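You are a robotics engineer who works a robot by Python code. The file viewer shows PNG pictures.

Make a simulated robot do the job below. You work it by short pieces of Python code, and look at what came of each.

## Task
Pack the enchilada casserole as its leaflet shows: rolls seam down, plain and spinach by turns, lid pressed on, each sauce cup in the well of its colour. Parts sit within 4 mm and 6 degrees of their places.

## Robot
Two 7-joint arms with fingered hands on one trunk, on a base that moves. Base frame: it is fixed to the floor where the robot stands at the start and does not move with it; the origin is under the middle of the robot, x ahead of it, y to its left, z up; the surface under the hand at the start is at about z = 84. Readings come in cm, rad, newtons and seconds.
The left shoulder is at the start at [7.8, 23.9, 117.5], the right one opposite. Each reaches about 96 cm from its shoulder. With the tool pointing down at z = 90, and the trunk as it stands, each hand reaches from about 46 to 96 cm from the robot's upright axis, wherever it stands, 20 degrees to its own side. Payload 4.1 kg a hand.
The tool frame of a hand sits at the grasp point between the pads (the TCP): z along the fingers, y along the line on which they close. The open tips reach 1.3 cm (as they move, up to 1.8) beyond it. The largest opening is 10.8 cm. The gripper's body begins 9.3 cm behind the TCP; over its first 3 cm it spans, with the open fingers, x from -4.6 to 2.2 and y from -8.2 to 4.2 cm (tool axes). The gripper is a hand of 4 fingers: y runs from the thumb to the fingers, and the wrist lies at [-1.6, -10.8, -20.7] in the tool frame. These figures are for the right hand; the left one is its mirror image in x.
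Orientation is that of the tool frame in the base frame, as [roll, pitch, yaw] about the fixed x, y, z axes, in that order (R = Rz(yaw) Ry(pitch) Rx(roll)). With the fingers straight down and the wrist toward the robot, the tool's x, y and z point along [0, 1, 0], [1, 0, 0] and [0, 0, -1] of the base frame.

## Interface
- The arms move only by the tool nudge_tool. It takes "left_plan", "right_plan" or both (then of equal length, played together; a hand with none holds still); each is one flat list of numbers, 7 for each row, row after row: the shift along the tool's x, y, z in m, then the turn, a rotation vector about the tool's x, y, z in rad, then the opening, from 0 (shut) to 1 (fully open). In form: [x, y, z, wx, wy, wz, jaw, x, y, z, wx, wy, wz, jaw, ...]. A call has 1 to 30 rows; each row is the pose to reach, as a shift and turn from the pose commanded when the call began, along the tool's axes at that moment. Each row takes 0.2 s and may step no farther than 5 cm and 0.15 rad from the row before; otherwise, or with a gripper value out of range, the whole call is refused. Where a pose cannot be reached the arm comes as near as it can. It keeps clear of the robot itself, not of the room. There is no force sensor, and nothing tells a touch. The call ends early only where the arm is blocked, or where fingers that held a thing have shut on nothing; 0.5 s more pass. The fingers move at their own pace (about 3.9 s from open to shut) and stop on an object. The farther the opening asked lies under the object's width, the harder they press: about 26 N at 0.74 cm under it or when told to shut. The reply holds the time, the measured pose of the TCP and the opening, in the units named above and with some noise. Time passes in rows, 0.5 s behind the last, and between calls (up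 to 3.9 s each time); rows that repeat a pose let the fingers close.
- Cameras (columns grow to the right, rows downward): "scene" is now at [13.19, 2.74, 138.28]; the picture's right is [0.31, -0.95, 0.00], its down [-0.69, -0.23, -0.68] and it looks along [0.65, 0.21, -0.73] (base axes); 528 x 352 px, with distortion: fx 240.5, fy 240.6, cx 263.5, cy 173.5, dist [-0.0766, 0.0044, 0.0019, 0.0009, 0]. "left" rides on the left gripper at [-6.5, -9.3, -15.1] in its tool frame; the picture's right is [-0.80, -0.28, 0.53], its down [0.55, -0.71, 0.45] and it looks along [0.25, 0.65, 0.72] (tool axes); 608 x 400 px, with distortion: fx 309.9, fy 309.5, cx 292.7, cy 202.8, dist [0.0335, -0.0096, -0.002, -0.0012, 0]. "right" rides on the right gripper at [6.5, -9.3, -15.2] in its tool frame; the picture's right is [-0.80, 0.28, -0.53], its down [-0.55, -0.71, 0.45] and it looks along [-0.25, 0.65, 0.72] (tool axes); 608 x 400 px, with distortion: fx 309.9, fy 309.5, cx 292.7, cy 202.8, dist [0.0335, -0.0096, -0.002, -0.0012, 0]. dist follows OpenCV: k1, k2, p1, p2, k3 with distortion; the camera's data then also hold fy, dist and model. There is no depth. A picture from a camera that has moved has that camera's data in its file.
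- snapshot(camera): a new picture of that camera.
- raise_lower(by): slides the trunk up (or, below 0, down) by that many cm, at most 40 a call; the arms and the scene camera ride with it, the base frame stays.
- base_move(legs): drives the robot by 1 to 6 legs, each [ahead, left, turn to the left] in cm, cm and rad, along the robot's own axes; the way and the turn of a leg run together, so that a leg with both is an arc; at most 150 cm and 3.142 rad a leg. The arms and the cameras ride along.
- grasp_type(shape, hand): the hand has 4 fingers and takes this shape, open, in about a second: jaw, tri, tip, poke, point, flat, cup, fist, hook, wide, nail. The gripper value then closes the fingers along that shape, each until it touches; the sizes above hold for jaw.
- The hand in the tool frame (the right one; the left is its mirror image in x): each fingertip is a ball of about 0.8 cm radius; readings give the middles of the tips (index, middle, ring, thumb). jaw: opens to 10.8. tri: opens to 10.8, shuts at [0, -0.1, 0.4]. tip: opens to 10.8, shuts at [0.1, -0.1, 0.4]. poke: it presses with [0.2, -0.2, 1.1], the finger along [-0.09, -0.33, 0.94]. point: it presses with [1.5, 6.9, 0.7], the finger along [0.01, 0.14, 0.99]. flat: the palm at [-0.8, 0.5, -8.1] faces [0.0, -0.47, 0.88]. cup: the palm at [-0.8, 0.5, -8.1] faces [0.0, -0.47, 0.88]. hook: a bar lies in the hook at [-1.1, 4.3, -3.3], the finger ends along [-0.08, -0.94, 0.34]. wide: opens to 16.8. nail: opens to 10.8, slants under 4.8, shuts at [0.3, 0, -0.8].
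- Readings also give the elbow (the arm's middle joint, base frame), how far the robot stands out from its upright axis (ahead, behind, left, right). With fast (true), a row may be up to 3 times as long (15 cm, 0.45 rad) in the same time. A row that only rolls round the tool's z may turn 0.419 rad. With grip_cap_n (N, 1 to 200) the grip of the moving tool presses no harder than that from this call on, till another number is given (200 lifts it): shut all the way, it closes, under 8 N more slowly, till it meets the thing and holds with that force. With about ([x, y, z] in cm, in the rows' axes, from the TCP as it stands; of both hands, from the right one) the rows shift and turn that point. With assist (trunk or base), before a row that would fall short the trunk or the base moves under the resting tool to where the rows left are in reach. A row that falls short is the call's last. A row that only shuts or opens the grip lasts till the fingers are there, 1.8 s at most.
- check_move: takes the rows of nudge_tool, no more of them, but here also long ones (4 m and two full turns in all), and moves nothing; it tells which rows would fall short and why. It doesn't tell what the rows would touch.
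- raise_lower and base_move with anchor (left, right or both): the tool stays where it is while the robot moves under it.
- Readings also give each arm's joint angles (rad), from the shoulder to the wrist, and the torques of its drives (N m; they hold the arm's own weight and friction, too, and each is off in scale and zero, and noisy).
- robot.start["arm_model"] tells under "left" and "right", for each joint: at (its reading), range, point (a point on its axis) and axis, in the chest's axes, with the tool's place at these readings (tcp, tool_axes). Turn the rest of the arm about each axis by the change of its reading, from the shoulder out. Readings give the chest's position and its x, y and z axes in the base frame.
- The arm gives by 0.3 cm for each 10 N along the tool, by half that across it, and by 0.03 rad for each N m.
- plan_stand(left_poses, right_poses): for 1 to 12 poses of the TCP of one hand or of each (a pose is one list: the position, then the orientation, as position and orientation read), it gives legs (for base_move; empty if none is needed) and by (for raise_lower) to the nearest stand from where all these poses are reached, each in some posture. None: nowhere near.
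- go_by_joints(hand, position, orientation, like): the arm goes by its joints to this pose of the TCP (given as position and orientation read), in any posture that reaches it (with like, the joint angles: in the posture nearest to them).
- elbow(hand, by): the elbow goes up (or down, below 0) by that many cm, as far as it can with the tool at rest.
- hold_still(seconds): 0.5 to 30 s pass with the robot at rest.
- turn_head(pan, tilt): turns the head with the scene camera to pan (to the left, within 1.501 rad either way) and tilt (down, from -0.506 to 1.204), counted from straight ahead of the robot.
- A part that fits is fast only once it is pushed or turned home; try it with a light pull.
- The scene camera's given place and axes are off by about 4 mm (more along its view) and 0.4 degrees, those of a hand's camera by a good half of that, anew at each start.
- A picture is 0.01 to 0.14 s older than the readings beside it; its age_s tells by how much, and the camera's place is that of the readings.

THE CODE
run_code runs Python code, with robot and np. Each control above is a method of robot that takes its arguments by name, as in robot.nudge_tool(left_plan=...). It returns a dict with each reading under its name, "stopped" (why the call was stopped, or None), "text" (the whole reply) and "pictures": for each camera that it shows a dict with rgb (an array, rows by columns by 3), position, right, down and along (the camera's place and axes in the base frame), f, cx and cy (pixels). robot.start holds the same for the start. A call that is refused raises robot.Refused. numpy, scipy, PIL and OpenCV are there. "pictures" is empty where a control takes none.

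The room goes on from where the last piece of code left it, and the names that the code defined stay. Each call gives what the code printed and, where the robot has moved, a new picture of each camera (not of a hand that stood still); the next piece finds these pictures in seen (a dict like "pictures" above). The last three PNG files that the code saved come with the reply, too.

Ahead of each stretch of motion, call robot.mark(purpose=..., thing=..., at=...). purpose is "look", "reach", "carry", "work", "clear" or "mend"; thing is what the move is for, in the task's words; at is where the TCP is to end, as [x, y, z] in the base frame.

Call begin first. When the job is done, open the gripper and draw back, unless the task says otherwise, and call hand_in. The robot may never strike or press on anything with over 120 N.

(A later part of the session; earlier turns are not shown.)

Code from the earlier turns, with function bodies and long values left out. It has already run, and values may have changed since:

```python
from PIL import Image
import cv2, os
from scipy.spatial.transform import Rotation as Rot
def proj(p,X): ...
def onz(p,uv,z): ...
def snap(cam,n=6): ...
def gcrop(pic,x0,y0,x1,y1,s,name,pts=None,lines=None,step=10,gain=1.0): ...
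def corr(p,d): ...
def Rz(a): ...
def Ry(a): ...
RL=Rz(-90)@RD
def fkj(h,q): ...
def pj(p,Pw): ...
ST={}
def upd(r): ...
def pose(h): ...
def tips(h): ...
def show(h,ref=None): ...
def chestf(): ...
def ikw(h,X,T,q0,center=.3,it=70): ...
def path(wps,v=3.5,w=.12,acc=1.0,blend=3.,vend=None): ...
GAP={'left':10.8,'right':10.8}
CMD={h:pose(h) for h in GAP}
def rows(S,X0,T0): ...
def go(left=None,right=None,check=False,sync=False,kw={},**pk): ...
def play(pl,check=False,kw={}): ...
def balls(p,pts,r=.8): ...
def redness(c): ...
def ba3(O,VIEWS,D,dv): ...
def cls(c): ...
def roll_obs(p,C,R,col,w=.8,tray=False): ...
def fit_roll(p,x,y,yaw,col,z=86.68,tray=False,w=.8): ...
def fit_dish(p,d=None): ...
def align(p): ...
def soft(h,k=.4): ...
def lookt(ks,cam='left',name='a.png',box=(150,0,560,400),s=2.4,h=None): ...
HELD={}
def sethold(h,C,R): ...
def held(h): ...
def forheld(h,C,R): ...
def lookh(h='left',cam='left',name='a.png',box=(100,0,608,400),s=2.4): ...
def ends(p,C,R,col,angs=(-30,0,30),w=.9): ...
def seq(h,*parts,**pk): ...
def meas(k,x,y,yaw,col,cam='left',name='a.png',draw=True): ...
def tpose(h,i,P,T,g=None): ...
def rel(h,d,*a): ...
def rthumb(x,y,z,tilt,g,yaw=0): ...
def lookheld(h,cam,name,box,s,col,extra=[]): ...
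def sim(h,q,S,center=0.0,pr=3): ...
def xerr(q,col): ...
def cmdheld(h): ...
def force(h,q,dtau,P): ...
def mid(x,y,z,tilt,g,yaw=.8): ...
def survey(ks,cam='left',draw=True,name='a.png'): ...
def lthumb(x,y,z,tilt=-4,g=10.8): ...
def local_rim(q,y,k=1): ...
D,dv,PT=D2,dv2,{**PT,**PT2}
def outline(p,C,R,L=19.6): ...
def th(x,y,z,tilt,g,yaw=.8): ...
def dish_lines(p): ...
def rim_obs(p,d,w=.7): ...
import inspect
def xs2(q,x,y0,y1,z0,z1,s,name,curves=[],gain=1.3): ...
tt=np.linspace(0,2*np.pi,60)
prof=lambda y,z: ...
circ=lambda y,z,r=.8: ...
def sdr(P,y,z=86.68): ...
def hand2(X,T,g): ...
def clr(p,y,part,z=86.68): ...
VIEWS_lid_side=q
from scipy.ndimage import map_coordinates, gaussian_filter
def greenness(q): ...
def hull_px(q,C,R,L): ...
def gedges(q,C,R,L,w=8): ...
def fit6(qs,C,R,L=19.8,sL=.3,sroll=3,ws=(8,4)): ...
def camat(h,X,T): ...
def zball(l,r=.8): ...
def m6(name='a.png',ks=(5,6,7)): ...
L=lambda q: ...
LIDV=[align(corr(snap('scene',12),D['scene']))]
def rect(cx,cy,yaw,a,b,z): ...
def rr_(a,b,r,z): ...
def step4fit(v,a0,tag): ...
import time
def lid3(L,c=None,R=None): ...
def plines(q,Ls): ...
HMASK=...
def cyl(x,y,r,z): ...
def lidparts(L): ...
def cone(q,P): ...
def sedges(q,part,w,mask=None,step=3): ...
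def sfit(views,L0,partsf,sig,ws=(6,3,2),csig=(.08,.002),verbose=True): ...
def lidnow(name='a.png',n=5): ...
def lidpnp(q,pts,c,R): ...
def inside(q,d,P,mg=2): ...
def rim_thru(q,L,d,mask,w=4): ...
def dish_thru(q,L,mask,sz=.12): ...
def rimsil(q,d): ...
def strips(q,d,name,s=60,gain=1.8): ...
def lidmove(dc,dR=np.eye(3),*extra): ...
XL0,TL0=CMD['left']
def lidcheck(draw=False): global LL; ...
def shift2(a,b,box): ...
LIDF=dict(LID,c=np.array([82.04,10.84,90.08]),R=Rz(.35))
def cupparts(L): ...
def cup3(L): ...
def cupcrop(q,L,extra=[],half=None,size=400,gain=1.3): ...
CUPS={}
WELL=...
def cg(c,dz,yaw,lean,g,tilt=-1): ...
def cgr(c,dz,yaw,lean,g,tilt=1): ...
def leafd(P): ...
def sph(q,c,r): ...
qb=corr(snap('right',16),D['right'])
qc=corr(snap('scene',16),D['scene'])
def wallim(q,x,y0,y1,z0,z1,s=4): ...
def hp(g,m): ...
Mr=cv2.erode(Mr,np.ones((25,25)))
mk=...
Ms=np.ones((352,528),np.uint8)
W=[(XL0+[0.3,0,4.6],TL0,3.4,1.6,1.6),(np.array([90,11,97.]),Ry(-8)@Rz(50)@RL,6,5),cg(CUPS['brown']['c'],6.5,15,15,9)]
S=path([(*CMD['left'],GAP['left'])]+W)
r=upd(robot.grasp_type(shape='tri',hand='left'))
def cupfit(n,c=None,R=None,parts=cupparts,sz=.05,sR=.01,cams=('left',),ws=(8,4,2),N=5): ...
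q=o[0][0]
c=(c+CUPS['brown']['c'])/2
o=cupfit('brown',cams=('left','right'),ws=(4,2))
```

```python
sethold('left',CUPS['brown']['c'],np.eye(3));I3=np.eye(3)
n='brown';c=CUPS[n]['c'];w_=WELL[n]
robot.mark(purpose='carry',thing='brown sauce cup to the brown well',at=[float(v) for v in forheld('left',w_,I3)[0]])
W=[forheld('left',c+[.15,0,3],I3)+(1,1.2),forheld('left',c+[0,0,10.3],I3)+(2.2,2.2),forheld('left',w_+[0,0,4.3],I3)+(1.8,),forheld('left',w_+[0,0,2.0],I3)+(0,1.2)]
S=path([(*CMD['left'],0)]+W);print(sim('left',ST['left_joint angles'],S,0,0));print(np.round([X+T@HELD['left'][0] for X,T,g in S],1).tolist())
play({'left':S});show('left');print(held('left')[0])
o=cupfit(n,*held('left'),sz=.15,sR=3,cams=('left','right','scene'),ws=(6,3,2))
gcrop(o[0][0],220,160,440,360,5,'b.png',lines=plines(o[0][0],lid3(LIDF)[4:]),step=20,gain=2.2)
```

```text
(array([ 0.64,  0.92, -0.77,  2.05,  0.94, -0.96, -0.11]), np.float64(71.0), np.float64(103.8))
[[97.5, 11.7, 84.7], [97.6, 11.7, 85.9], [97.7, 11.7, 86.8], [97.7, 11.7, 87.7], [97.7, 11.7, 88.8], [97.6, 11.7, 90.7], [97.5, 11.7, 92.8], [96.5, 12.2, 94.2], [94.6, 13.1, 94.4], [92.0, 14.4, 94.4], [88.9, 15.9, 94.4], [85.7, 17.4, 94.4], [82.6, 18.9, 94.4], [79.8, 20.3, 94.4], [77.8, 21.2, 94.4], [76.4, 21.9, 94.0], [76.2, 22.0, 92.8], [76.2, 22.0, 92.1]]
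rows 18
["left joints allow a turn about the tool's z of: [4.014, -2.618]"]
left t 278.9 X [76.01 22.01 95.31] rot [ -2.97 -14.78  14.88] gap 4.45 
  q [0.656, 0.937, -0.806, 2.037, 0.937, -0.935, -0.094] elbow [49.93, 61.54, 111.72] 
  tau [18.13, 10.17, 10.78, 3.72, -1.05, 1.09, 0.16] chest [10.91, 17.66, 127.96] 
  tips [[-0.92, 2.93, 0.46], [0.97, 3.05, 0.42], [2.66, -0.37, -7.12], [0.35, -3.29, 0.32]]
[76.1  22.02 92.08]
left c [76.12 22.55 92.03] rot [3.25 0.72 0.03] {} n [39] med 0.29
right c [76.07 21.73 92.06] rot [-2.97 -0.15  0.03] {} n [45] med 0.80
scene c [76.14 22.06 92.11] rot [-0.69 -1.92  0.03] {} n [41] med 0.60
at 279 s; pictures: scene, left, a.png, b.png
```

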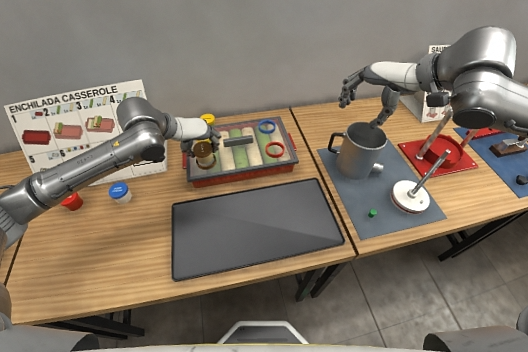

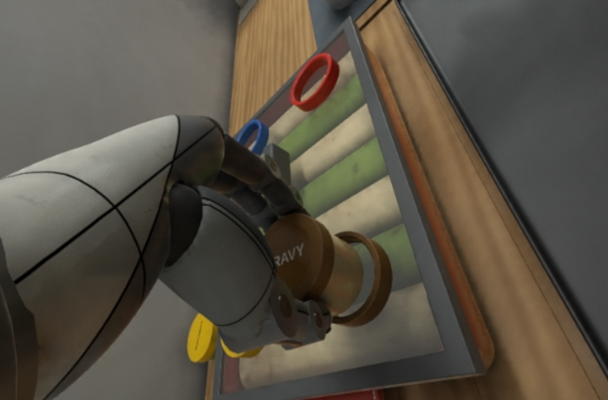

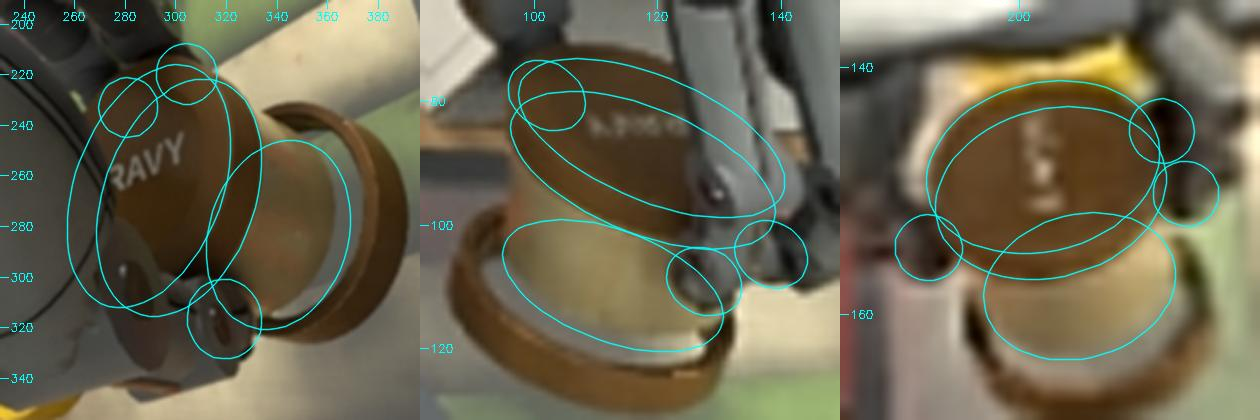

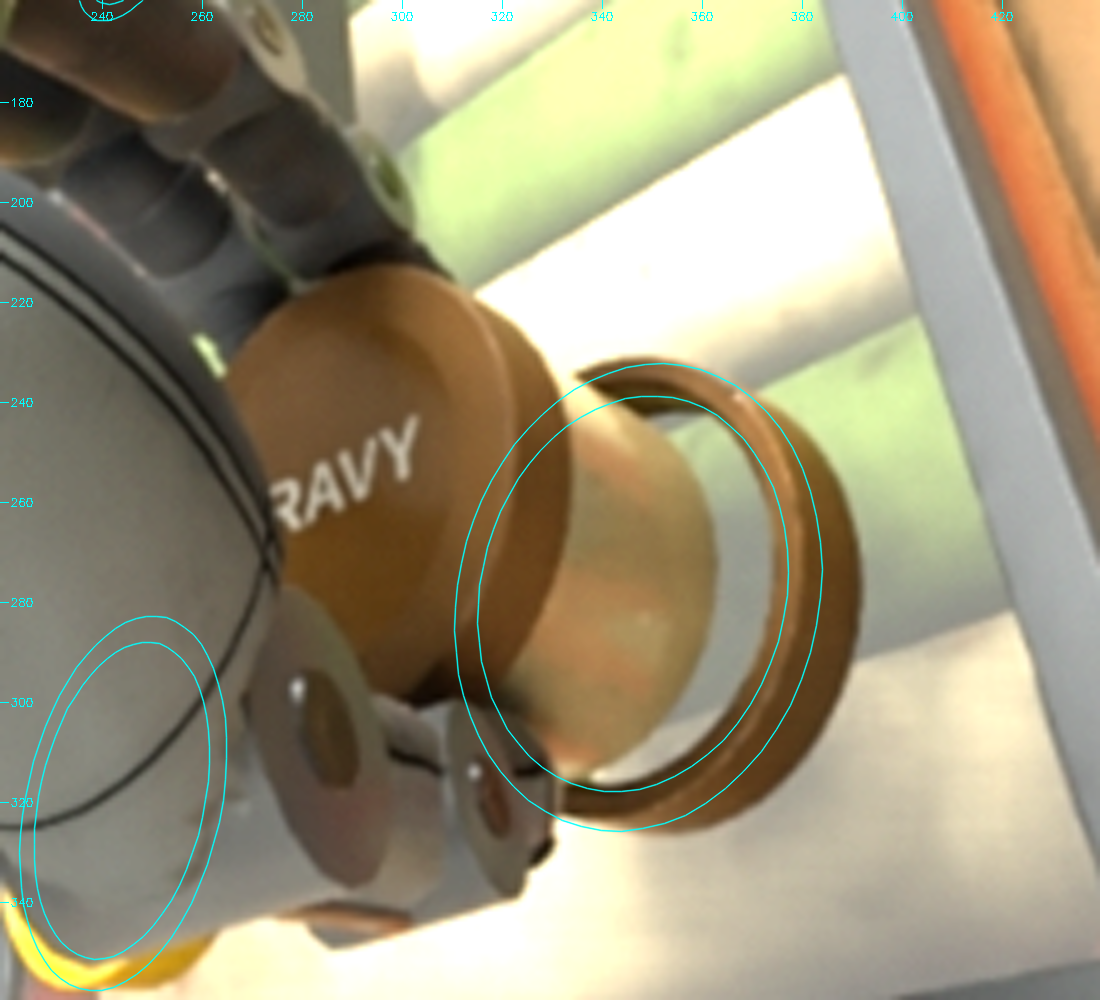

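```python
from scipy.optimize import differential_evolution, minimize
HM2={'left':np.array([[0,172],[176,110],[228,118],[232,135],[285,160],[305,195],[300,206],[280,212],[266,228],[279,268],[296,292],[326,295],[336,325],[320,352],[230,360],[170,310],[50,400],[0,400]],np.int32),'right':HMASK['right'].astype(np.int32)}
def gradim(q,cam,sg):
    c=np.sqrt(q['rgb'].astype(np.float32)+8);M=np.ones(c.shape[:2],np.float32)
    if cam in HM2: cv2.fillPoly(M,[HM2[cam]],0)
    return np.concatenate([gaussian_filter(c,(sg,sg,0),order=(0,1,0)),gaussian_filter(c,(sg,sg,0),order=(1,0,0))],2)*M[...,None]
ta=np.radians(np.linspace(-80,80,41));tb_=np.radians(np.linspace(-180,180,81))
def cuparcs(q,L):
    d=L['R'].T@(q['position']-L['c']);a0=np.arctan2(d[1],d[0])
    return [L['c']+np.c_[r*np.cos(a0+t),r*np.sin(a0+t),0*t+z]@L['R'].T for r,z,t in((L['r0'],0,ta),(L['rc'],L['h0'],ta),(L['rc']-.03,L['h'],tb_))]
def arcscore(q,G,L):
    s=0
    for P in cuparcs(q,L):
        uv=np.array(pj(q,P)).T;t=uv[1:]-uv[:-1];m=(uv[1:]+uv[:-1])/2;t/=np.linalg.norm(t,axis=1)[:,None]
        i=np.clip(np.floor(m).astype(int),0,[G.shape[1]-2,G.shape[0]-2]);f=np.clip(m-i,0,1);a,b=f[:,:1],f[:,1:]
        g=G[i[:,1],i[:,0]]*(1-a)*(1-b)+G[i[:,1],i[:,0]+1]*a*(1-b)+G[i[:,1]+1,i[:,0]]*(1-a)*b+G[i[:,1]+1,i[:,0]+1]*a*b
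        gn=np.linalg.norm(g[:,:3]*t[:,1:]-g[:,3:]*t[:,:1],axis=1);gt=np.linalg.norm(g[:,:3]*t[:,:1]+g[:,3:]*t[:,1:],axis=1)
        s+=np.sqrt(np.maximum(gn-1.5*gt,0)+.02).sum()
    return s
def cupfit2(views,L0,b=(.6,.6,.3,8,8),shape={},verbose=True):
    Gs=[gradim(q,cam,.8) for q,cam in views];wt={'left':1,'right':.5,'scene':.3};keys=list(shape);B=np.r_[b,[shape[k] for k in keys]]+1e-6
    def mk(x):
        L=dict(L0);L['R']=Rot.from_rotvec([x[3],x[4],0],degrees=True).as_matrix()@L0['R'];L['c']=L0['c']+x[:3]+(L0['R']-L['R'])@[0,0,2.9]
        for i,k in enumerate(keys): L[k]=L0[k]+x[5+i]
        return L
    f=lambda x:-sum(wt[cam]*arcscore(q,G,mk(x)) for (q,cam),G in zip(views,Gs))+1.0*((x/B)**2).sum()
    s=differential_evolution(f,list(zip(-B,B)),popsize=10,maxiter=45,tol=1e-4,seed=1,polish=False);s=minimize(f,s.x,method='Nelder-Mead',options=dict(maxfev=300));L=mk(s.x)
    if verbose: print([c for _,c in views],'c',L['c'],'tilt',Rot.from_matrix(L['R']).as_rotvec(degrees=True)[:2],{k:round(float(L[k]),2) for k in keys},'score %.0f'%-s.fun)
    return L
def onlid(cam,N=6,verbose=False):
    q=corr(snap(cam,N),D[cam]);_,qs,_=sfit([(q,HMASK.get(cam))],LIDF,lidparts,dict(c=[1e-4]*3,R=[1e-4]*3),ws=(4,2),csig=(.08,.003),verbose=verbose);print(cam,'shift at cup',np.round(onz(qs[0],proj(q,held('left')[0]),held('left')[0][2])[0]-held('left')[0],2));return qs[0]
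t0=time.time()
Lb=cupfit2([(LIDV[1],'left'),(VIEWS_lid_side,'right'),(LIDV[0],'scene')],CUPS['blue'],(.3,.3,.1,0,0),dict(r0=.25,rc=.1,h0=.2,h=.2))
V=[(onlid(cam),cam) for cam in('left','right','scene')]
c,R=held('left');L0=dict(Lb,c=c,R=R)
cupfit2(V[:1],L0);Lc=cupfit2(V,L0);cupfit2(V,L0,shape=dict(r0=.25));print(time.time()-t0,WELL['brown'])
Image.fromarray(np.concatenate([cupcrop(q,Lc,plines(q,lid3(LIDF)[4::2]),size=430,gain=1.8) for q,_ in V],1)).save('a.png')
```

```text
['left', 'right', 'scene'] c [72.1  50.08 84.09] tilt [ 0. -0.] {'r0': 2.43, 'rc': 2.81, 'h0': 3.56, 'h': 4.44} score 297
left shift at cup [-0.22  0.14  0.  ]
right shift at cup [-0.04 -0.26  0.  ]
scene shift at cup [-0.01 -0.02  0.  ]
['left'] c [76.38 22.21 92.14] tilt [-0.73 -4.82] {} score 94
['left', 'right', 'scene'] c [76.45 22.13 92.01] tilt [-0.75 -4.54] {} score 183
['left', 'right', 'scene'] c [76.51 22.14 92.05] tilt [-0.61 -5.5 ] {'r0': 2.48} score 184
20.683441877365112 [76.16 22.03 90.11]
at 279 s; pictures: a.png
```

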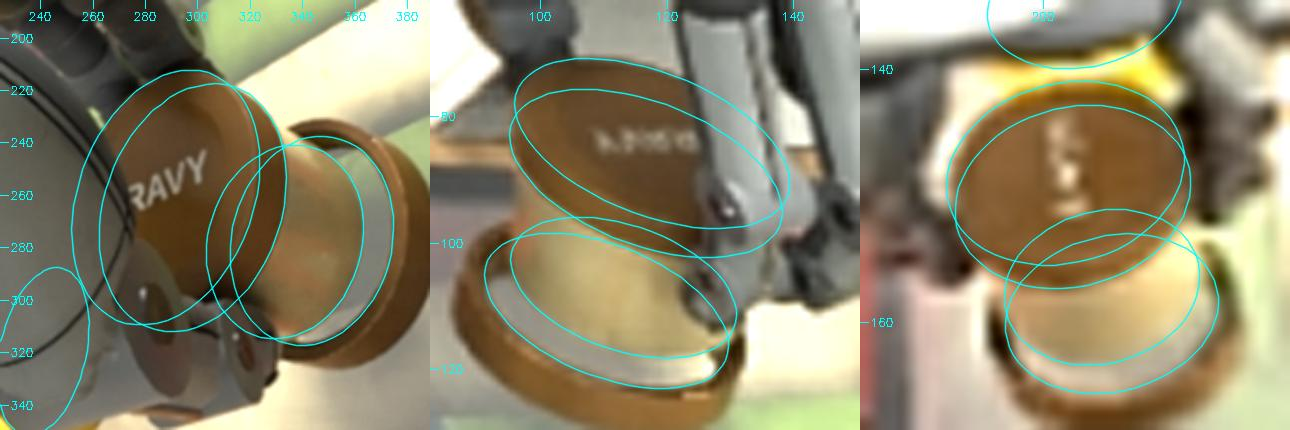

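```python
def cupcorr(Lc,target,k=1.,*extra):
    X,T=CMD['left'];a=Lc['R'][:,2];dR=Rot.from_rotvec(k*np.cross(a,[0,0,1.])).as_matrix()
    return (np.array(target,float)+dR@(X-Lc['c']),dR@T,0)+tuple(extra)
def cuplook(L0,b=(.45,.45,.3,6,6),cams=('left','right','scene')):
    V=[(onlid(cam),cam) for cam in cams];L1=cupfit2(V[:1],L0,b);Lc=cupfit2(V,L0,b)
    Image.fromarray(np.concatenate([cupcrop(q,Lc,plines(q,lid3(LIDF)[4::2]),size=430,gain=1.7) for q,_ in V],1)).save('a.png');return Lc,L1
Lc['c']=np.array([76.42,22.16,92.06])
go(left=[cupcorr(Lc,w_+[0,0,1.5],.95,0,.7)])
Lc,L1=cuplook(dict(Lb,c=w_+[0,0,1.5],R=I3));print(w_)
```

```text
rows 4
["left joints allow a turn about the tool's z of: [3.316, -2.443]"]
left shift at cup [-0.03  0.14  0.  ]
right shift at cup [-0.02 -0.25  0.  ]
scene shift at cup [-0.03 -0.03  0.  ]
['left'] c [76.15 22.02 91.8 ] tilt [ 0.06 -0.53] {} score 98
['left', 'right', 'scene'] c [76.19 21.99 91.73] tilt [ 0.14 -0.43] {} score 187
[76.16 22.03 90.11]
at 280 s; pictures: scene, left, a.png
```

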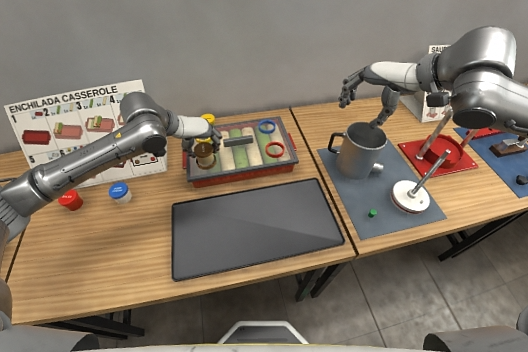

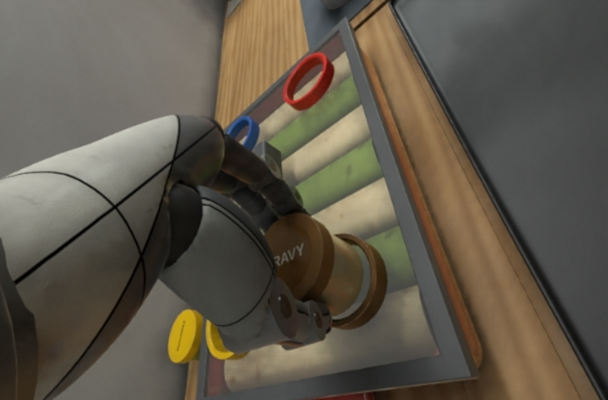

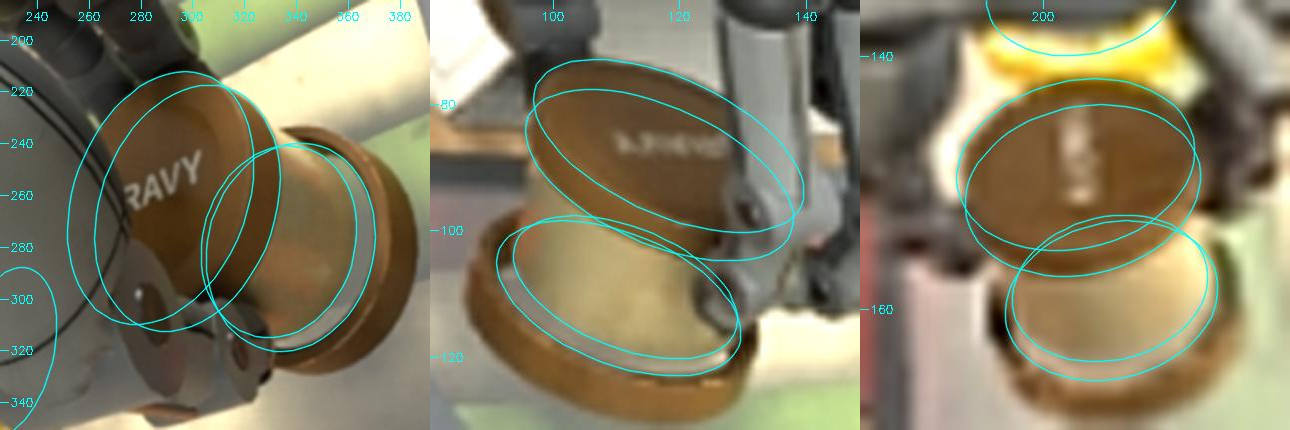

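```python
tau0=np.array(ST['left_joint torques'])
go(left=[cupcorr(Lc,w_+[0,0,-.35],.5,0,.45)])
print(force('left',ST['left_joint angles'],np.array(ST['left_joint torques'])-tau0,pose('left')[0]),ST['left_finger_gap'],tips('left')-w_)
Lc,L1=cuplook(dict(Lb,c=w_+[0,0,.1],R=I3));print(w_)
```

```text
rows 5
["left joints allow a turn about the tool's z of: [3.316, -2.618]"]
[-2.19  0.36 -4.41] 4.54 [[-0.19 -3.27  2.63]
 [ 1.64 -2.8   2.93]
 [ 1.18  0.86 10.52]
 [-0.4   3.05  2.65]]
left shift at cup [-0.04  0.02  0.  ]
right shift at cup [-0.02 -0.25  0.  ]
scene shift at cup [-0.04 -0.04  0.  ]
['left'] c [76.28 21.7  90.07] tilt [-1.96 -2.92] {} score 80
['left', 'right', 'scene'] c [75.5  22.33 89.92] tilt [4.3  5.57] {} score 156
[76.16 22.03 90.11]
at 282 s; pictures: scene, left, a.png
```

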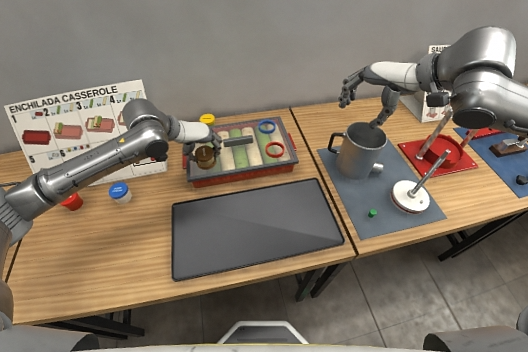

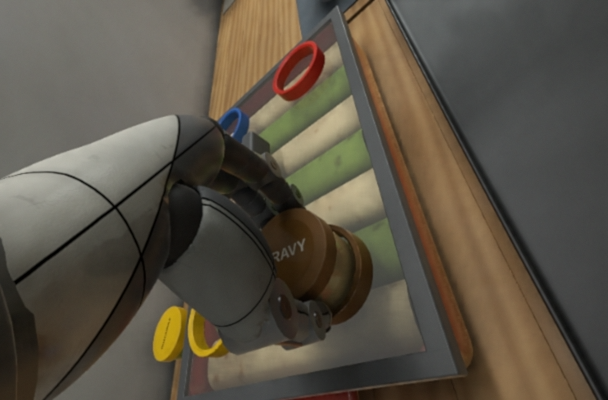

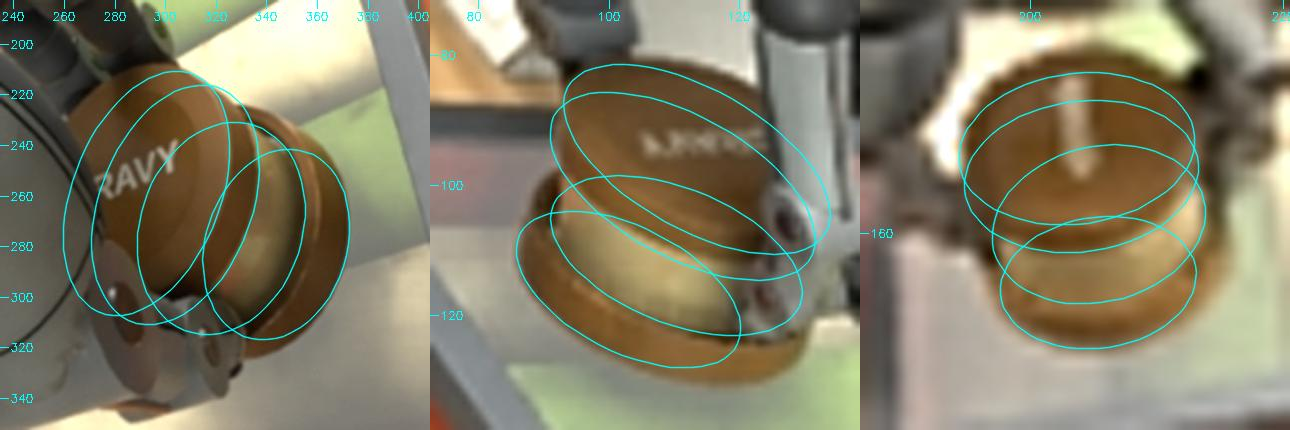

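```python
for n_ in CUPS: CUPS[n_].update({k:Lb[k] for k in('r0','rc','h0','h')})
CUPS['blue']['c']=np.array([72.2,50.1,84.1])
robot.mark(purpose='clear',thing='brown sauce cup',at=[76.1,22,98])
X,T=CMD['left'];play({'left':[(X+[0,0,.2],T,0),(X+[0,0,.2],T,7.0)]})
n='blue';c=CUPS[n]['c'];w_=WELL[n]
robot.mark(purpose='reach',thing='blue sauce cup',at=[72.1,50.1,87.1])
W=[(X+[0,0,5],T,7.0,1.8,1.6),cg(c,9.5,25,0,7.2)+(3,),cg(c,4.0,25,0,7.2)]
S=path([(*CMD['left'],GAP['left'])]+W);print(sim('left',ST['left_joint angles'],S,0,0))
play({'left':S});show('left')
V=[(corr(snap(cam,5),D[cam]),cam) for cam in('left','scene')]
L1=cupfit2(V[:1],CUPS[n],(.6,.6,.08,0,0));cupfit2(V[1:],CUPS[n],(.6,.6,.02,0,0))
ims=[cupcrop(q,L1,balls(q,tips('left')),size=400,gain=1.4) for q,_ in V]
def capcheck(n,V):
    global cuparcs
    f=cuparcs;cuparcs=lambda q,L:f(q,L)[1:]
    try: L=cupfit2(V,dict(CUPS[n],c=WELL[n],R=I3),(.6,.6,.6,0,0),verbose=False)
    finally: cuparcs=f
    print(n,'off its well by',np.round(L['c']-WELL[n],2));return L
V2=[(onlid(cam),cam) for cam in('right','scene')];L=capcheck('brown',V2)
Image.fromarray(np.concatenate([np.concatenate(ims,1),np.concatenate([cupcrop(q,L,size=400,gain=1.3) for q,_ in V2],1)])).save('a.png')
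```

```text
rows 2
["left joints allow a turn about the tool's z of: [3.316, -2.618]"]
(array([ 0.29,  1.42, -0.56,  1.89,  1.73, -0.78, -0.62]), np.float64(73.0), np.float64(107.8))
rows 16
["left joints allow a turn about the tool's z of: [2.793, -2.967]"]
left t 287.6 X [72.08 50.15 91.34] rot [-0.84 -0.36 25.04] gap 7.22 
  q [0.304, 1.417, -0.564, 1.888, 1.724, -0.775, -0.621] elbow [38.32, 74.15, 122.04] 
  tau [11.92, 18.08, 10.82, 1.21, -0.42, 0.69, 0.16] chest [10.75, 17.87, 127.73] 
  tips [[-0.95, 4.29, 0.38], [0.96, 4.36, 0.34], [2.62, -0.79, -6.01], [0.46, -4.31, 0.34]]
['left'] c [72.39 49.98 84.16] tilt [ 0. -0.] {} score 144
['scene'] c [72.36 50.06 84.1 ] tilt [ 0. -0.] {} score 53
right shift at cup [0.16 0.07 0.  ]
scene shift at cup [ 0.01 -0.04  0.  ]
brown off its well by [ 0.01  0.05 -0.06]
at 288 s; pictures: scene, left, a.png
```

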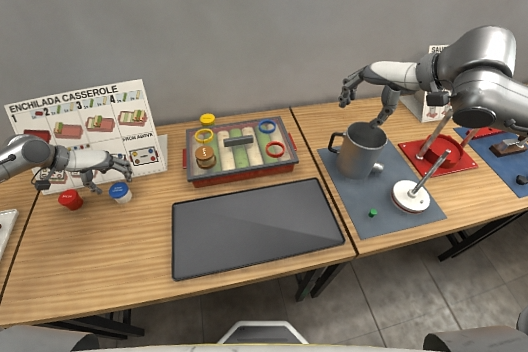

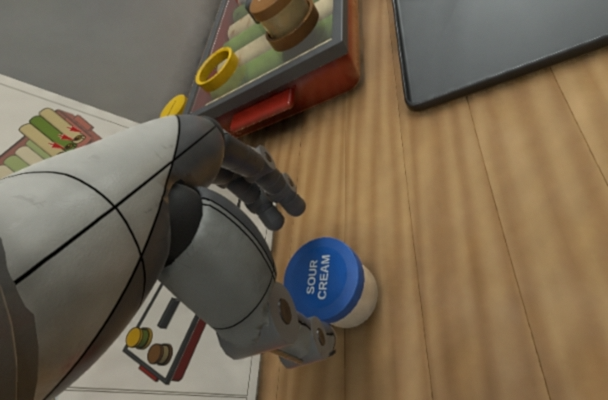

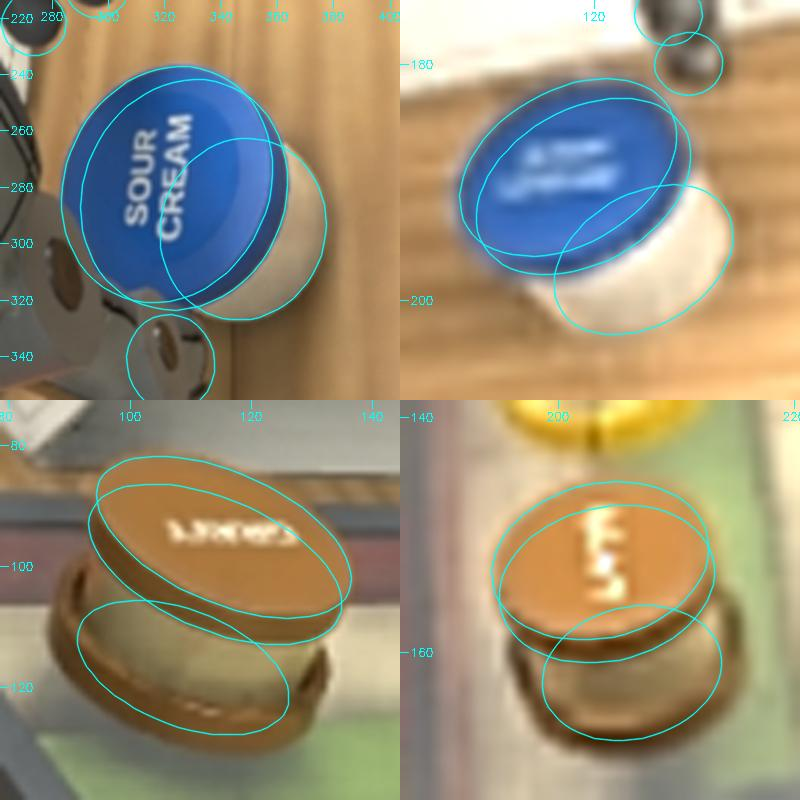

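```python
c=CUPS[n]['c']=np.array([72.38,50.0,84.12]);cg_=c+[.03,-.12,0]
play({'left':seq('left',[cg(cg_,2.8,25,0,7.2)+(.5,1.2),cg(cg_,-.22,25,0,6.7)+(0,1.)],('g',0,1))},kw=dict(grip_cap_n=11))
print(ST['left_finger_gap'],tips('left')-c);assert 4.2<ST['left_finger_gap']<5
sethold('left',c,I3)
robot.mark(purpose='carry',thing='blue sauce cup to the blue well',at=[float(v) for v in forheld('left',w_,I3)[0]])
W=[forheld('left',c+[0,-.3,4],I3)+(2,1.6),forheld('left',(76.5,36,96.5),I3)+(4,),forheld('left',w_+[-.5,1,6],I3)+(2.5,),forheld('left',w_+[0,0,1.75],I3)+(0,1.3)]
S=path([(*CMD['left'],0)]+W);print(np.round([X+T@HELD['left'][0] for X,T,g in S],1).tolist())
qq=np.array(ST['left_joint angles']);dm=99
for p in S: qq,e,mg,P=ikw('left',p[0],p[1],qq,center=0,it=20);dm=min(dm,min(leafd(a) for a in np.linspace(P[5],p[0],10)))
print('leaf',dm,qq,e);assert dm>7.5
play({'left':S});show('left');print(held('left')[0],w_)
Lc,L1=cuplook(dict(Lb,c=held('left')[0],R=I3),(.55,.55,.3,8,8))
```

```text
rows 8
["left joints allow a turn about the tool's z of: [2.793, -2.269]"]
4.51 [[ 0.39 -3.16  2.67]
 [ 2.03 -2.59  2.69]
 [ 2.07  1.77  9.5 ]
 [-1.17  2.98  2.67]]
[[72.3, 49.9, 84.8], [72.4, 49.8, 86.3], [72.5, 49.3, 87.9], [72.9, 48.0, 89.1], [73.4, 46.2, 90.3], [74.2, 43.5, 91.9], [75.1, 40.6, 93.7], [76.0, 37.7, 95.3], [77.0, 34.5, 96.3], [78.0, 31.2, 96.4], [79.0, 27.9, 96.4], [80.0, 24.6, 96.4], [81.0, 21.3, 96.3], [82.1, 18.0, 96.3], [83.1, 14.7, 96.3], [84.1, 11.4, 96.2], [85.1, 8.0, 96.2], [86.1, 4.8, 96.2], [86.9, 2.4, 96.1], [87.5, 0.6, 95.1], [87.7, 0.1, 93.7], [87.8, -0.2, 92.5], [87.9, -0.3, 91.9]]
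leaf 8.261747436908658 [ 1.17  0.34 -0.97  1.09  1.17 -0.95 -0.08] 0.006706390323258219
rows 23
["left joints allow a turn about the tool's z of: [0.349, -1.745]"]
left t 296.8 X [87.87 -0.43 95.17] rot [-0.73 -0.34 25.04] gap 4.34 
  q [1.155, 0.349, -0.949, 1.1, 1.157, -0.967, -0.086] elbow [60.27, 35.14, 115.51] 
  tau [27.45, 5.84, 8.88, 3.83, -0.76, 0.9, 0.17] chest [10.99, 17.49, 127.82] 
  tips [[-0.98, 2.93, 0.45], [0.9, 2.94, 0.39], [2.68, -0.4, -7.06], [0.32, -3.32, 0.31]]
[87.93 -0.26 92.14] [87.92 -0.35 90.11]
left shift at cup [-0.11  0.08  0.  ]
right shift at cup [-0.32 -0.21  0.  ]
scene shift at cup [-0.05 -0.02  0.  ]
['left'] c [87.93 -0.26 91.98] tilt [0.03 0.02] {} score 100
['left', 'right', 'scene'] c [87.99 -0.35 91.83] tilt [-0.04  0.21] {} score 228
at 297 s; pictures: scene, left, a.png
```

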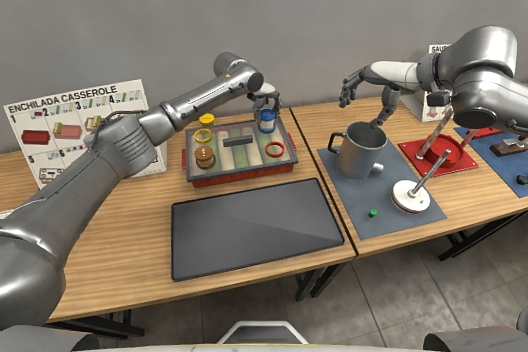

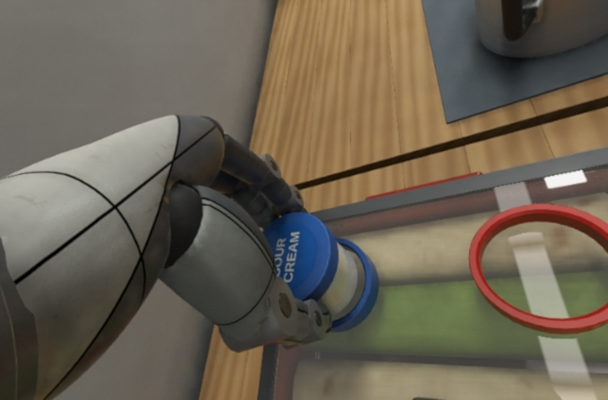

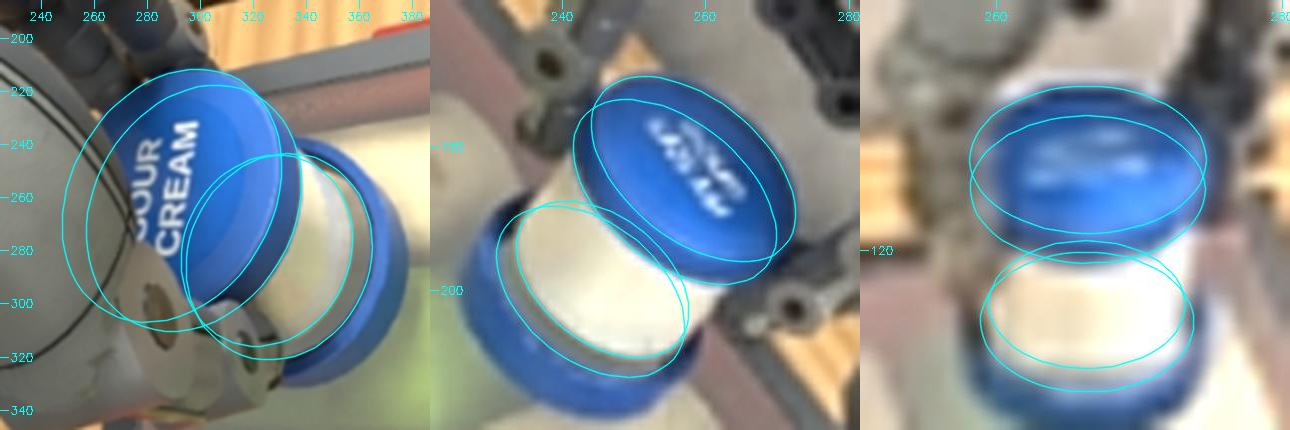

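```python
Lc['c']=(2*Lc['c']+L1['c'])/3
tau0=np.array(ST['left_joint torques'])
go(left=[cupcorr(Lc,w_+[0,0,-.25],0,0,.5)])
print(force('left',ST['left_joint angles'],np.array(ST['left_joint torques'])-tau0,pose('left')[0]),ST['left_finger_gap'],tips('left')-w_)
V2=[(onlid(cam),cam) for cam in('left','right','scene')];L=capcheck('blue',V2)
Image.fromarray(np.concatenate([cupcrop(q,L,size=400,gain=1.3) for q,_ in V2],1)).save('a.png')
Ly=cupfit2(V2[1:],CUPS['yellow'],(.6,.6,.05,0,0))
def wristclr(qq):
    c,H=chestf();X,T,J,Pj=fkj('left',np.array(qq));ax=H@J[3:,5];ax/=np.linalg.norm(ax);return ax
qq,e,mg,P=ikw('left',*pose('left'),np.array(ST['left_joint angles']),center=0,it=20);ax=wristclr(qq);print(P[5],ax)
def housing(P5,ax,a0,a1,r=4.):
    e1=np.cross(ax,[0,0,1.]);e1/=np.linalg.norm(e1);return [P5+s*ax+r*(np.cos(tt)[:,None]*e1+np.sin(tt)[:,None]*np.cross(ax,e1)) for s in(a0,a1)]
gcrop(V2[2][0],170,30,310,150,7,'b.png',lines=plines(V2[2][0],housing(P[5],ax,-4,9)[:1]+housing(P[5],ax,9,4,2)[1:]),step=10)
HP=np.array([[1.5,5.6,-1.1,.9],[-1,4.7,-1.2,.9],[1,4.4,.4,.8],[1.6,6,-3.6,.95],[3.9,3.6,-3.6,1.],[4,3.6,-7.8,1.2],[2,4,-8,1.2],[.4,-4.3,.3,.8],[.3,-5.3,-2,1.2],[0,-5.3,-5.5,1.6],[-6.5,-9.3,-15.1,2.5]])
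for yaw,lean,tilt in((25,22,4),(28,25,4),(32,22,4),(32,28,2),(36,22,3)):
    p1=cg(CUPS['yellow']['c'],-.25,yaw,lean,7,tilt);q_=qq;dm=99;dh=99
    for p in path([(*CMD['left'],7),cg(CUPS['yellow']['c'],8,yaw,lean,7,tilt),p1]):
        q_,e,mg,P=ikw('left',p[0],p[1],q_,center=0,it=20);ax=wristclr(q_);dm=min(dm,leafd(P[5]));sg=np.sign(ax[1]);dh=min(dh,min(leafd(a) for a in np.concatenate(housing(P[5],ax*sg,4,-9))))
    Pw=p1[0]+HP[:,:3]@p1[1].T;print(yaw,lean,tilt,'e %.1f leaf %.1f housing %.1f'%(e,dm,dh),np.round(ax,2),'xmax %.1f'%(Pw[:,0]+HP[:,3]).max(),'lid %.1f'%(np.hypot(np.maximum(Pw[:,0]-93.7,0),np.maximum(Pw[:,2]-90.1,0))-HP[:,3]).min())
```

```text
rows 5
["left joints allow a turn about the tool's z of: [0.349, -1.745]"]
[ 2.11 -2.18 -7.74] 4.44 [[ 0.11 -3.19  2.78]
 [ 1.9  -2.42  2.76]
 [ 1.99  1.37 10.22]
 [-1.3   2.92  2.79]]
left shift at cup [-0.09  0.01  0.  ]
right shift at cup [-0.3  -0.22  0.  ]
scene shift at cup [-0.07 -0.03  0.  ]
blue off its well by [ 0.02 -0.06  0.05]
['right', 'scene'] c [100.22  20.52  84.09] tilt [0. 0.] {} score 99
[ 83.83   9.94 114.14] [-0.87 -0.49  0.05]
25 22 4 e 0.0 leaf 8.0 housing 3.0 [-0.63 -0.77  0.07] xmax 104.8 lid 1.3
28 25 4 e 0.0 leaf 8.5 housing 3.1 [-0.68 -0.73 -0.08] xmax 104.6 lid 0.8
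32 22 4 e 0.0 leaf 8.6 housing 3.3 [-0.67 -0.74 -0.08] xmax 105.0 lid 0.8
32 28 2 e 0.0 leaf 8.5 housing 2.9 [-0.7  -0.67 -0.23] xmax 104.5 lid 0.0
36 22 3 e 0.0 leaf 8.8 housing 3.3 [-0.68 -0.71 -0.15] xmax 105.1 lid 0.5
at 298 s; pictures: scene, left, a.png, b.png
```

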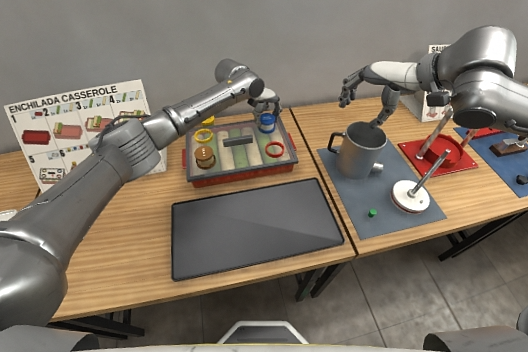

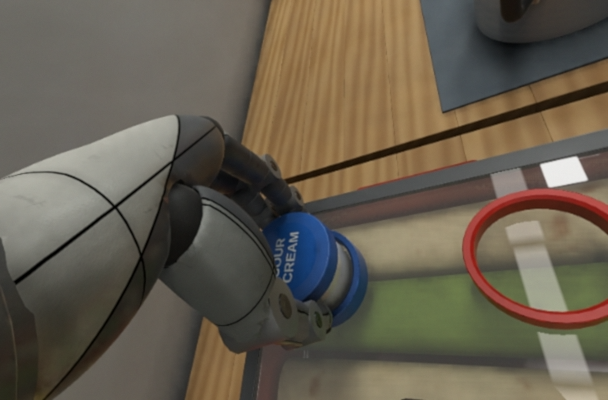

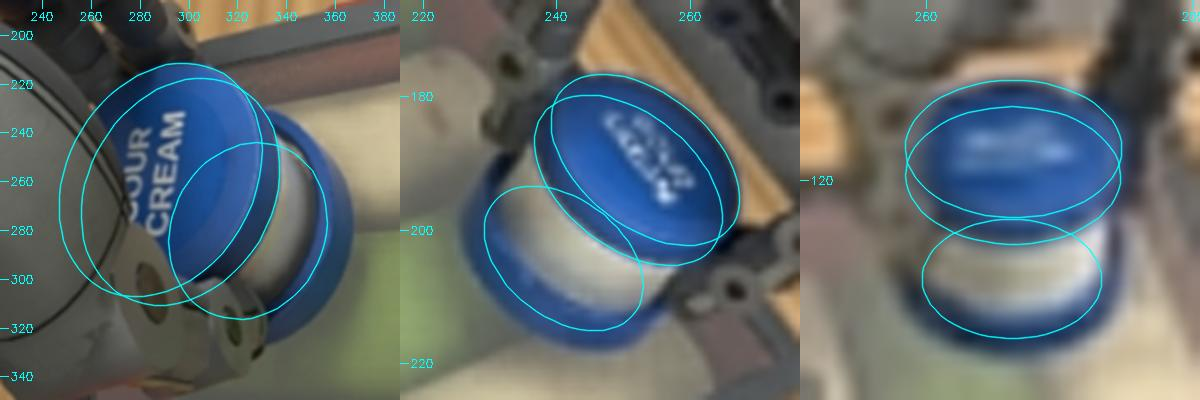

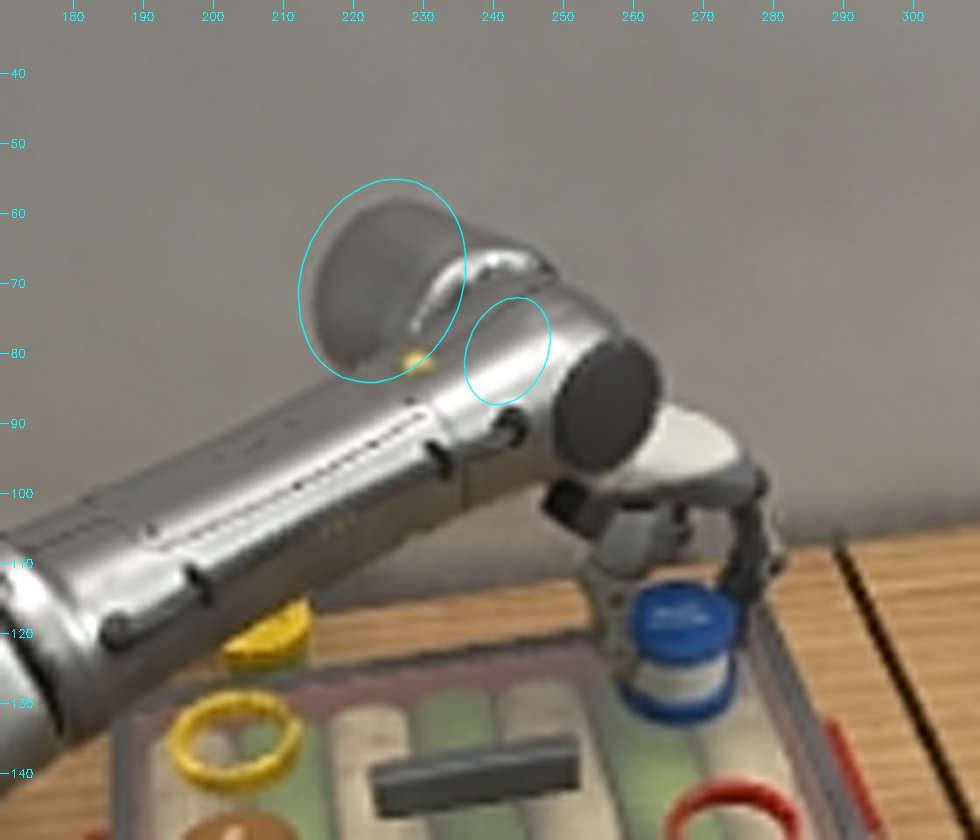

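```python
CUPS['yellow']['c']=np.array([100.45,20.7,84.1])
for yaw,lean,tilt in((22,18,6),(22,20,7),(25,20,8),(25,22,8),(25,18,7)):
    p1=cg(CUPS['yellow']['c'],-.25,yaw,lean,7,tilt);q_=qq;dm=99;dh=99;em=0
    for p in path([(*CMD['left'],7),cg(CUPS['yellow']['c'],8,yaw,lean,7,tilt),p1]):
        q_,e,mg,P=ikw('left',p[0],p[1],q_,center=0,it=20);ax=wristclr(q_);dm=min(dm,leafd(P[5]));sg=np.sign(ax[1]);dh=min(dh,min(leafd(a) for a in np.concatenate(housing(P[5],ax*sg,4,-9))));em=max(em,e)
    Pw=p1[0]+HP[:,:3]@p1[1].T;print(yaw,lean,tilt,'e %.1f q4 %.2f leaf %.1f housing %.1f'%(em,q_[3],dm,dh),'xmax %.1f'%(Pw[:,0]+HP[:,3]).max(),'lid %.1f'%(np.hypot(np.maximum(Pw[:,0]-93.7,0),np.maximum(Pw[:,2]-90.1,0))-HP[:,3]).min(),(p1[0]+np.array(ST['left_fingertips'])@p1[1].T)[[0,1,3],2]-84.1)
```

```text
22 18 6 e 0.0 q4 0.76 leaf 8.4 housing 3.5 xmax 105.1 lid 2.0 [2.27 2.8  2.64]
22 20 7 e 0.0 q4 0.82 leaf 8.9 housing 3.8 xmax 105.0 lid 1.9 [2.23 2.82 2.66]
25 20 8 e 0.0 q4 0.84 leaf 9.4 housing 4.2 xmax 105.1 lid 1.7 [2.23 2.81 2.66]
25 22 8 e 0.0 q4 0.89 leaf 9.5 housing 4.2 xmax 104.9 lid 1.5 [2.24 2.88 2.61]
25 18 7 e 0.0 q4 0.79 leaf 8.9 housing 3.9 xmax 105.2 lid 1.9 [2.27 2.79 2.65]
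at 298 s; pictures: none, as the robot has not moved
```

```python
robot.mark(purpose='clear',thing='blue sauce cup',at=[87.9,-.4,98])
X,T=CMD['left'];play({'left':[(X+[0,0,.2],T,0),(X+[0,0,.2],T,7.0)]})
n='yellow';c=CUPS[n]['c'];w_=WELL[n];YO=(21,20)
robot.mark(purpose='reach',thing='yellow sauce cup',at=[100.2,20.7,87.0])
W=[(X+[0,0,5.2],T,7.0,1.5,1.6),cg(c+[-2.5,-2.5,0],9.5,*YO,7.2,7)+(3,),cg(c+[-.4,0,0],4.2,*YO,7.2,7)]
S=path([(*CMD['left'],GAP['left'])]+W);print(sim('left',ST['left_joint angles'],S,0,0))
play({'left':S});show('left');print(tips('left'))
V=[(corr(snap(cam,5),D[cam]),cam) for cam in('left','right','scene')]
L1=cupfit2(V[:1],CUPS[n],(.6,.6,.08,0,0));cupfit2(V[1:],CUPS[n],(.6,.6,.02,0,0))
Image.fromarray(np.concatenate([cupcrop(q,L1,balls(q,tips('left')),size=420,gain=1.4) for q,_ in V],1)).save('a.png')
gcrop(V[1][0],60,0,320,200,4,'b.png',step=20,gain=1.3)
```

```text
rows 2
["left joints allow a turn about the tool's z of: [0.349, -1.745]"]
(array([ 1.07,  0.57, -0.94,  0.98,  1.21, -0.79, -0.58]), np.float64(57.7), np.float64(107.7))
rows 15
["left joints allow a turn about the tool's z of: [0.175, -2.094]"]
left t 303.9 X [99.97 20.65 91.5 ] rot [  3.31 -18.27  21.94] gap 7.1 
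  q [1.079, 0.571, -0.951, 0.967, 1.23, -0.78, -0.59] elbow [60.07, 43.97, 116.0] 
  tau [26.26, 8.99, 8.02, 3.09, -0.75, 0.93, 0.18] chest [10.98, 17.59, 127.91] 
  tips [[-0.9, 4.34, 0.51], [0.93, 4.44, 0.42], [2.72, -0.74, -5.97], [0.42, -4.3, 0.31]]
[[100.96  16.37  90.75]
 [102.58  16.92  91.42]
 [100.32  21.62  98.02]
 [ 98.81  24.82  91.32]]
['left'] c [100.31  20.62  84.09] tilt [0. 0.] {} score 111
['right', 'scene'] c [100.49  20.65  84.1 ] tilt [0. 0.] {} score 76
at 304 s; pictures: scene, left, a.png, b.png
```

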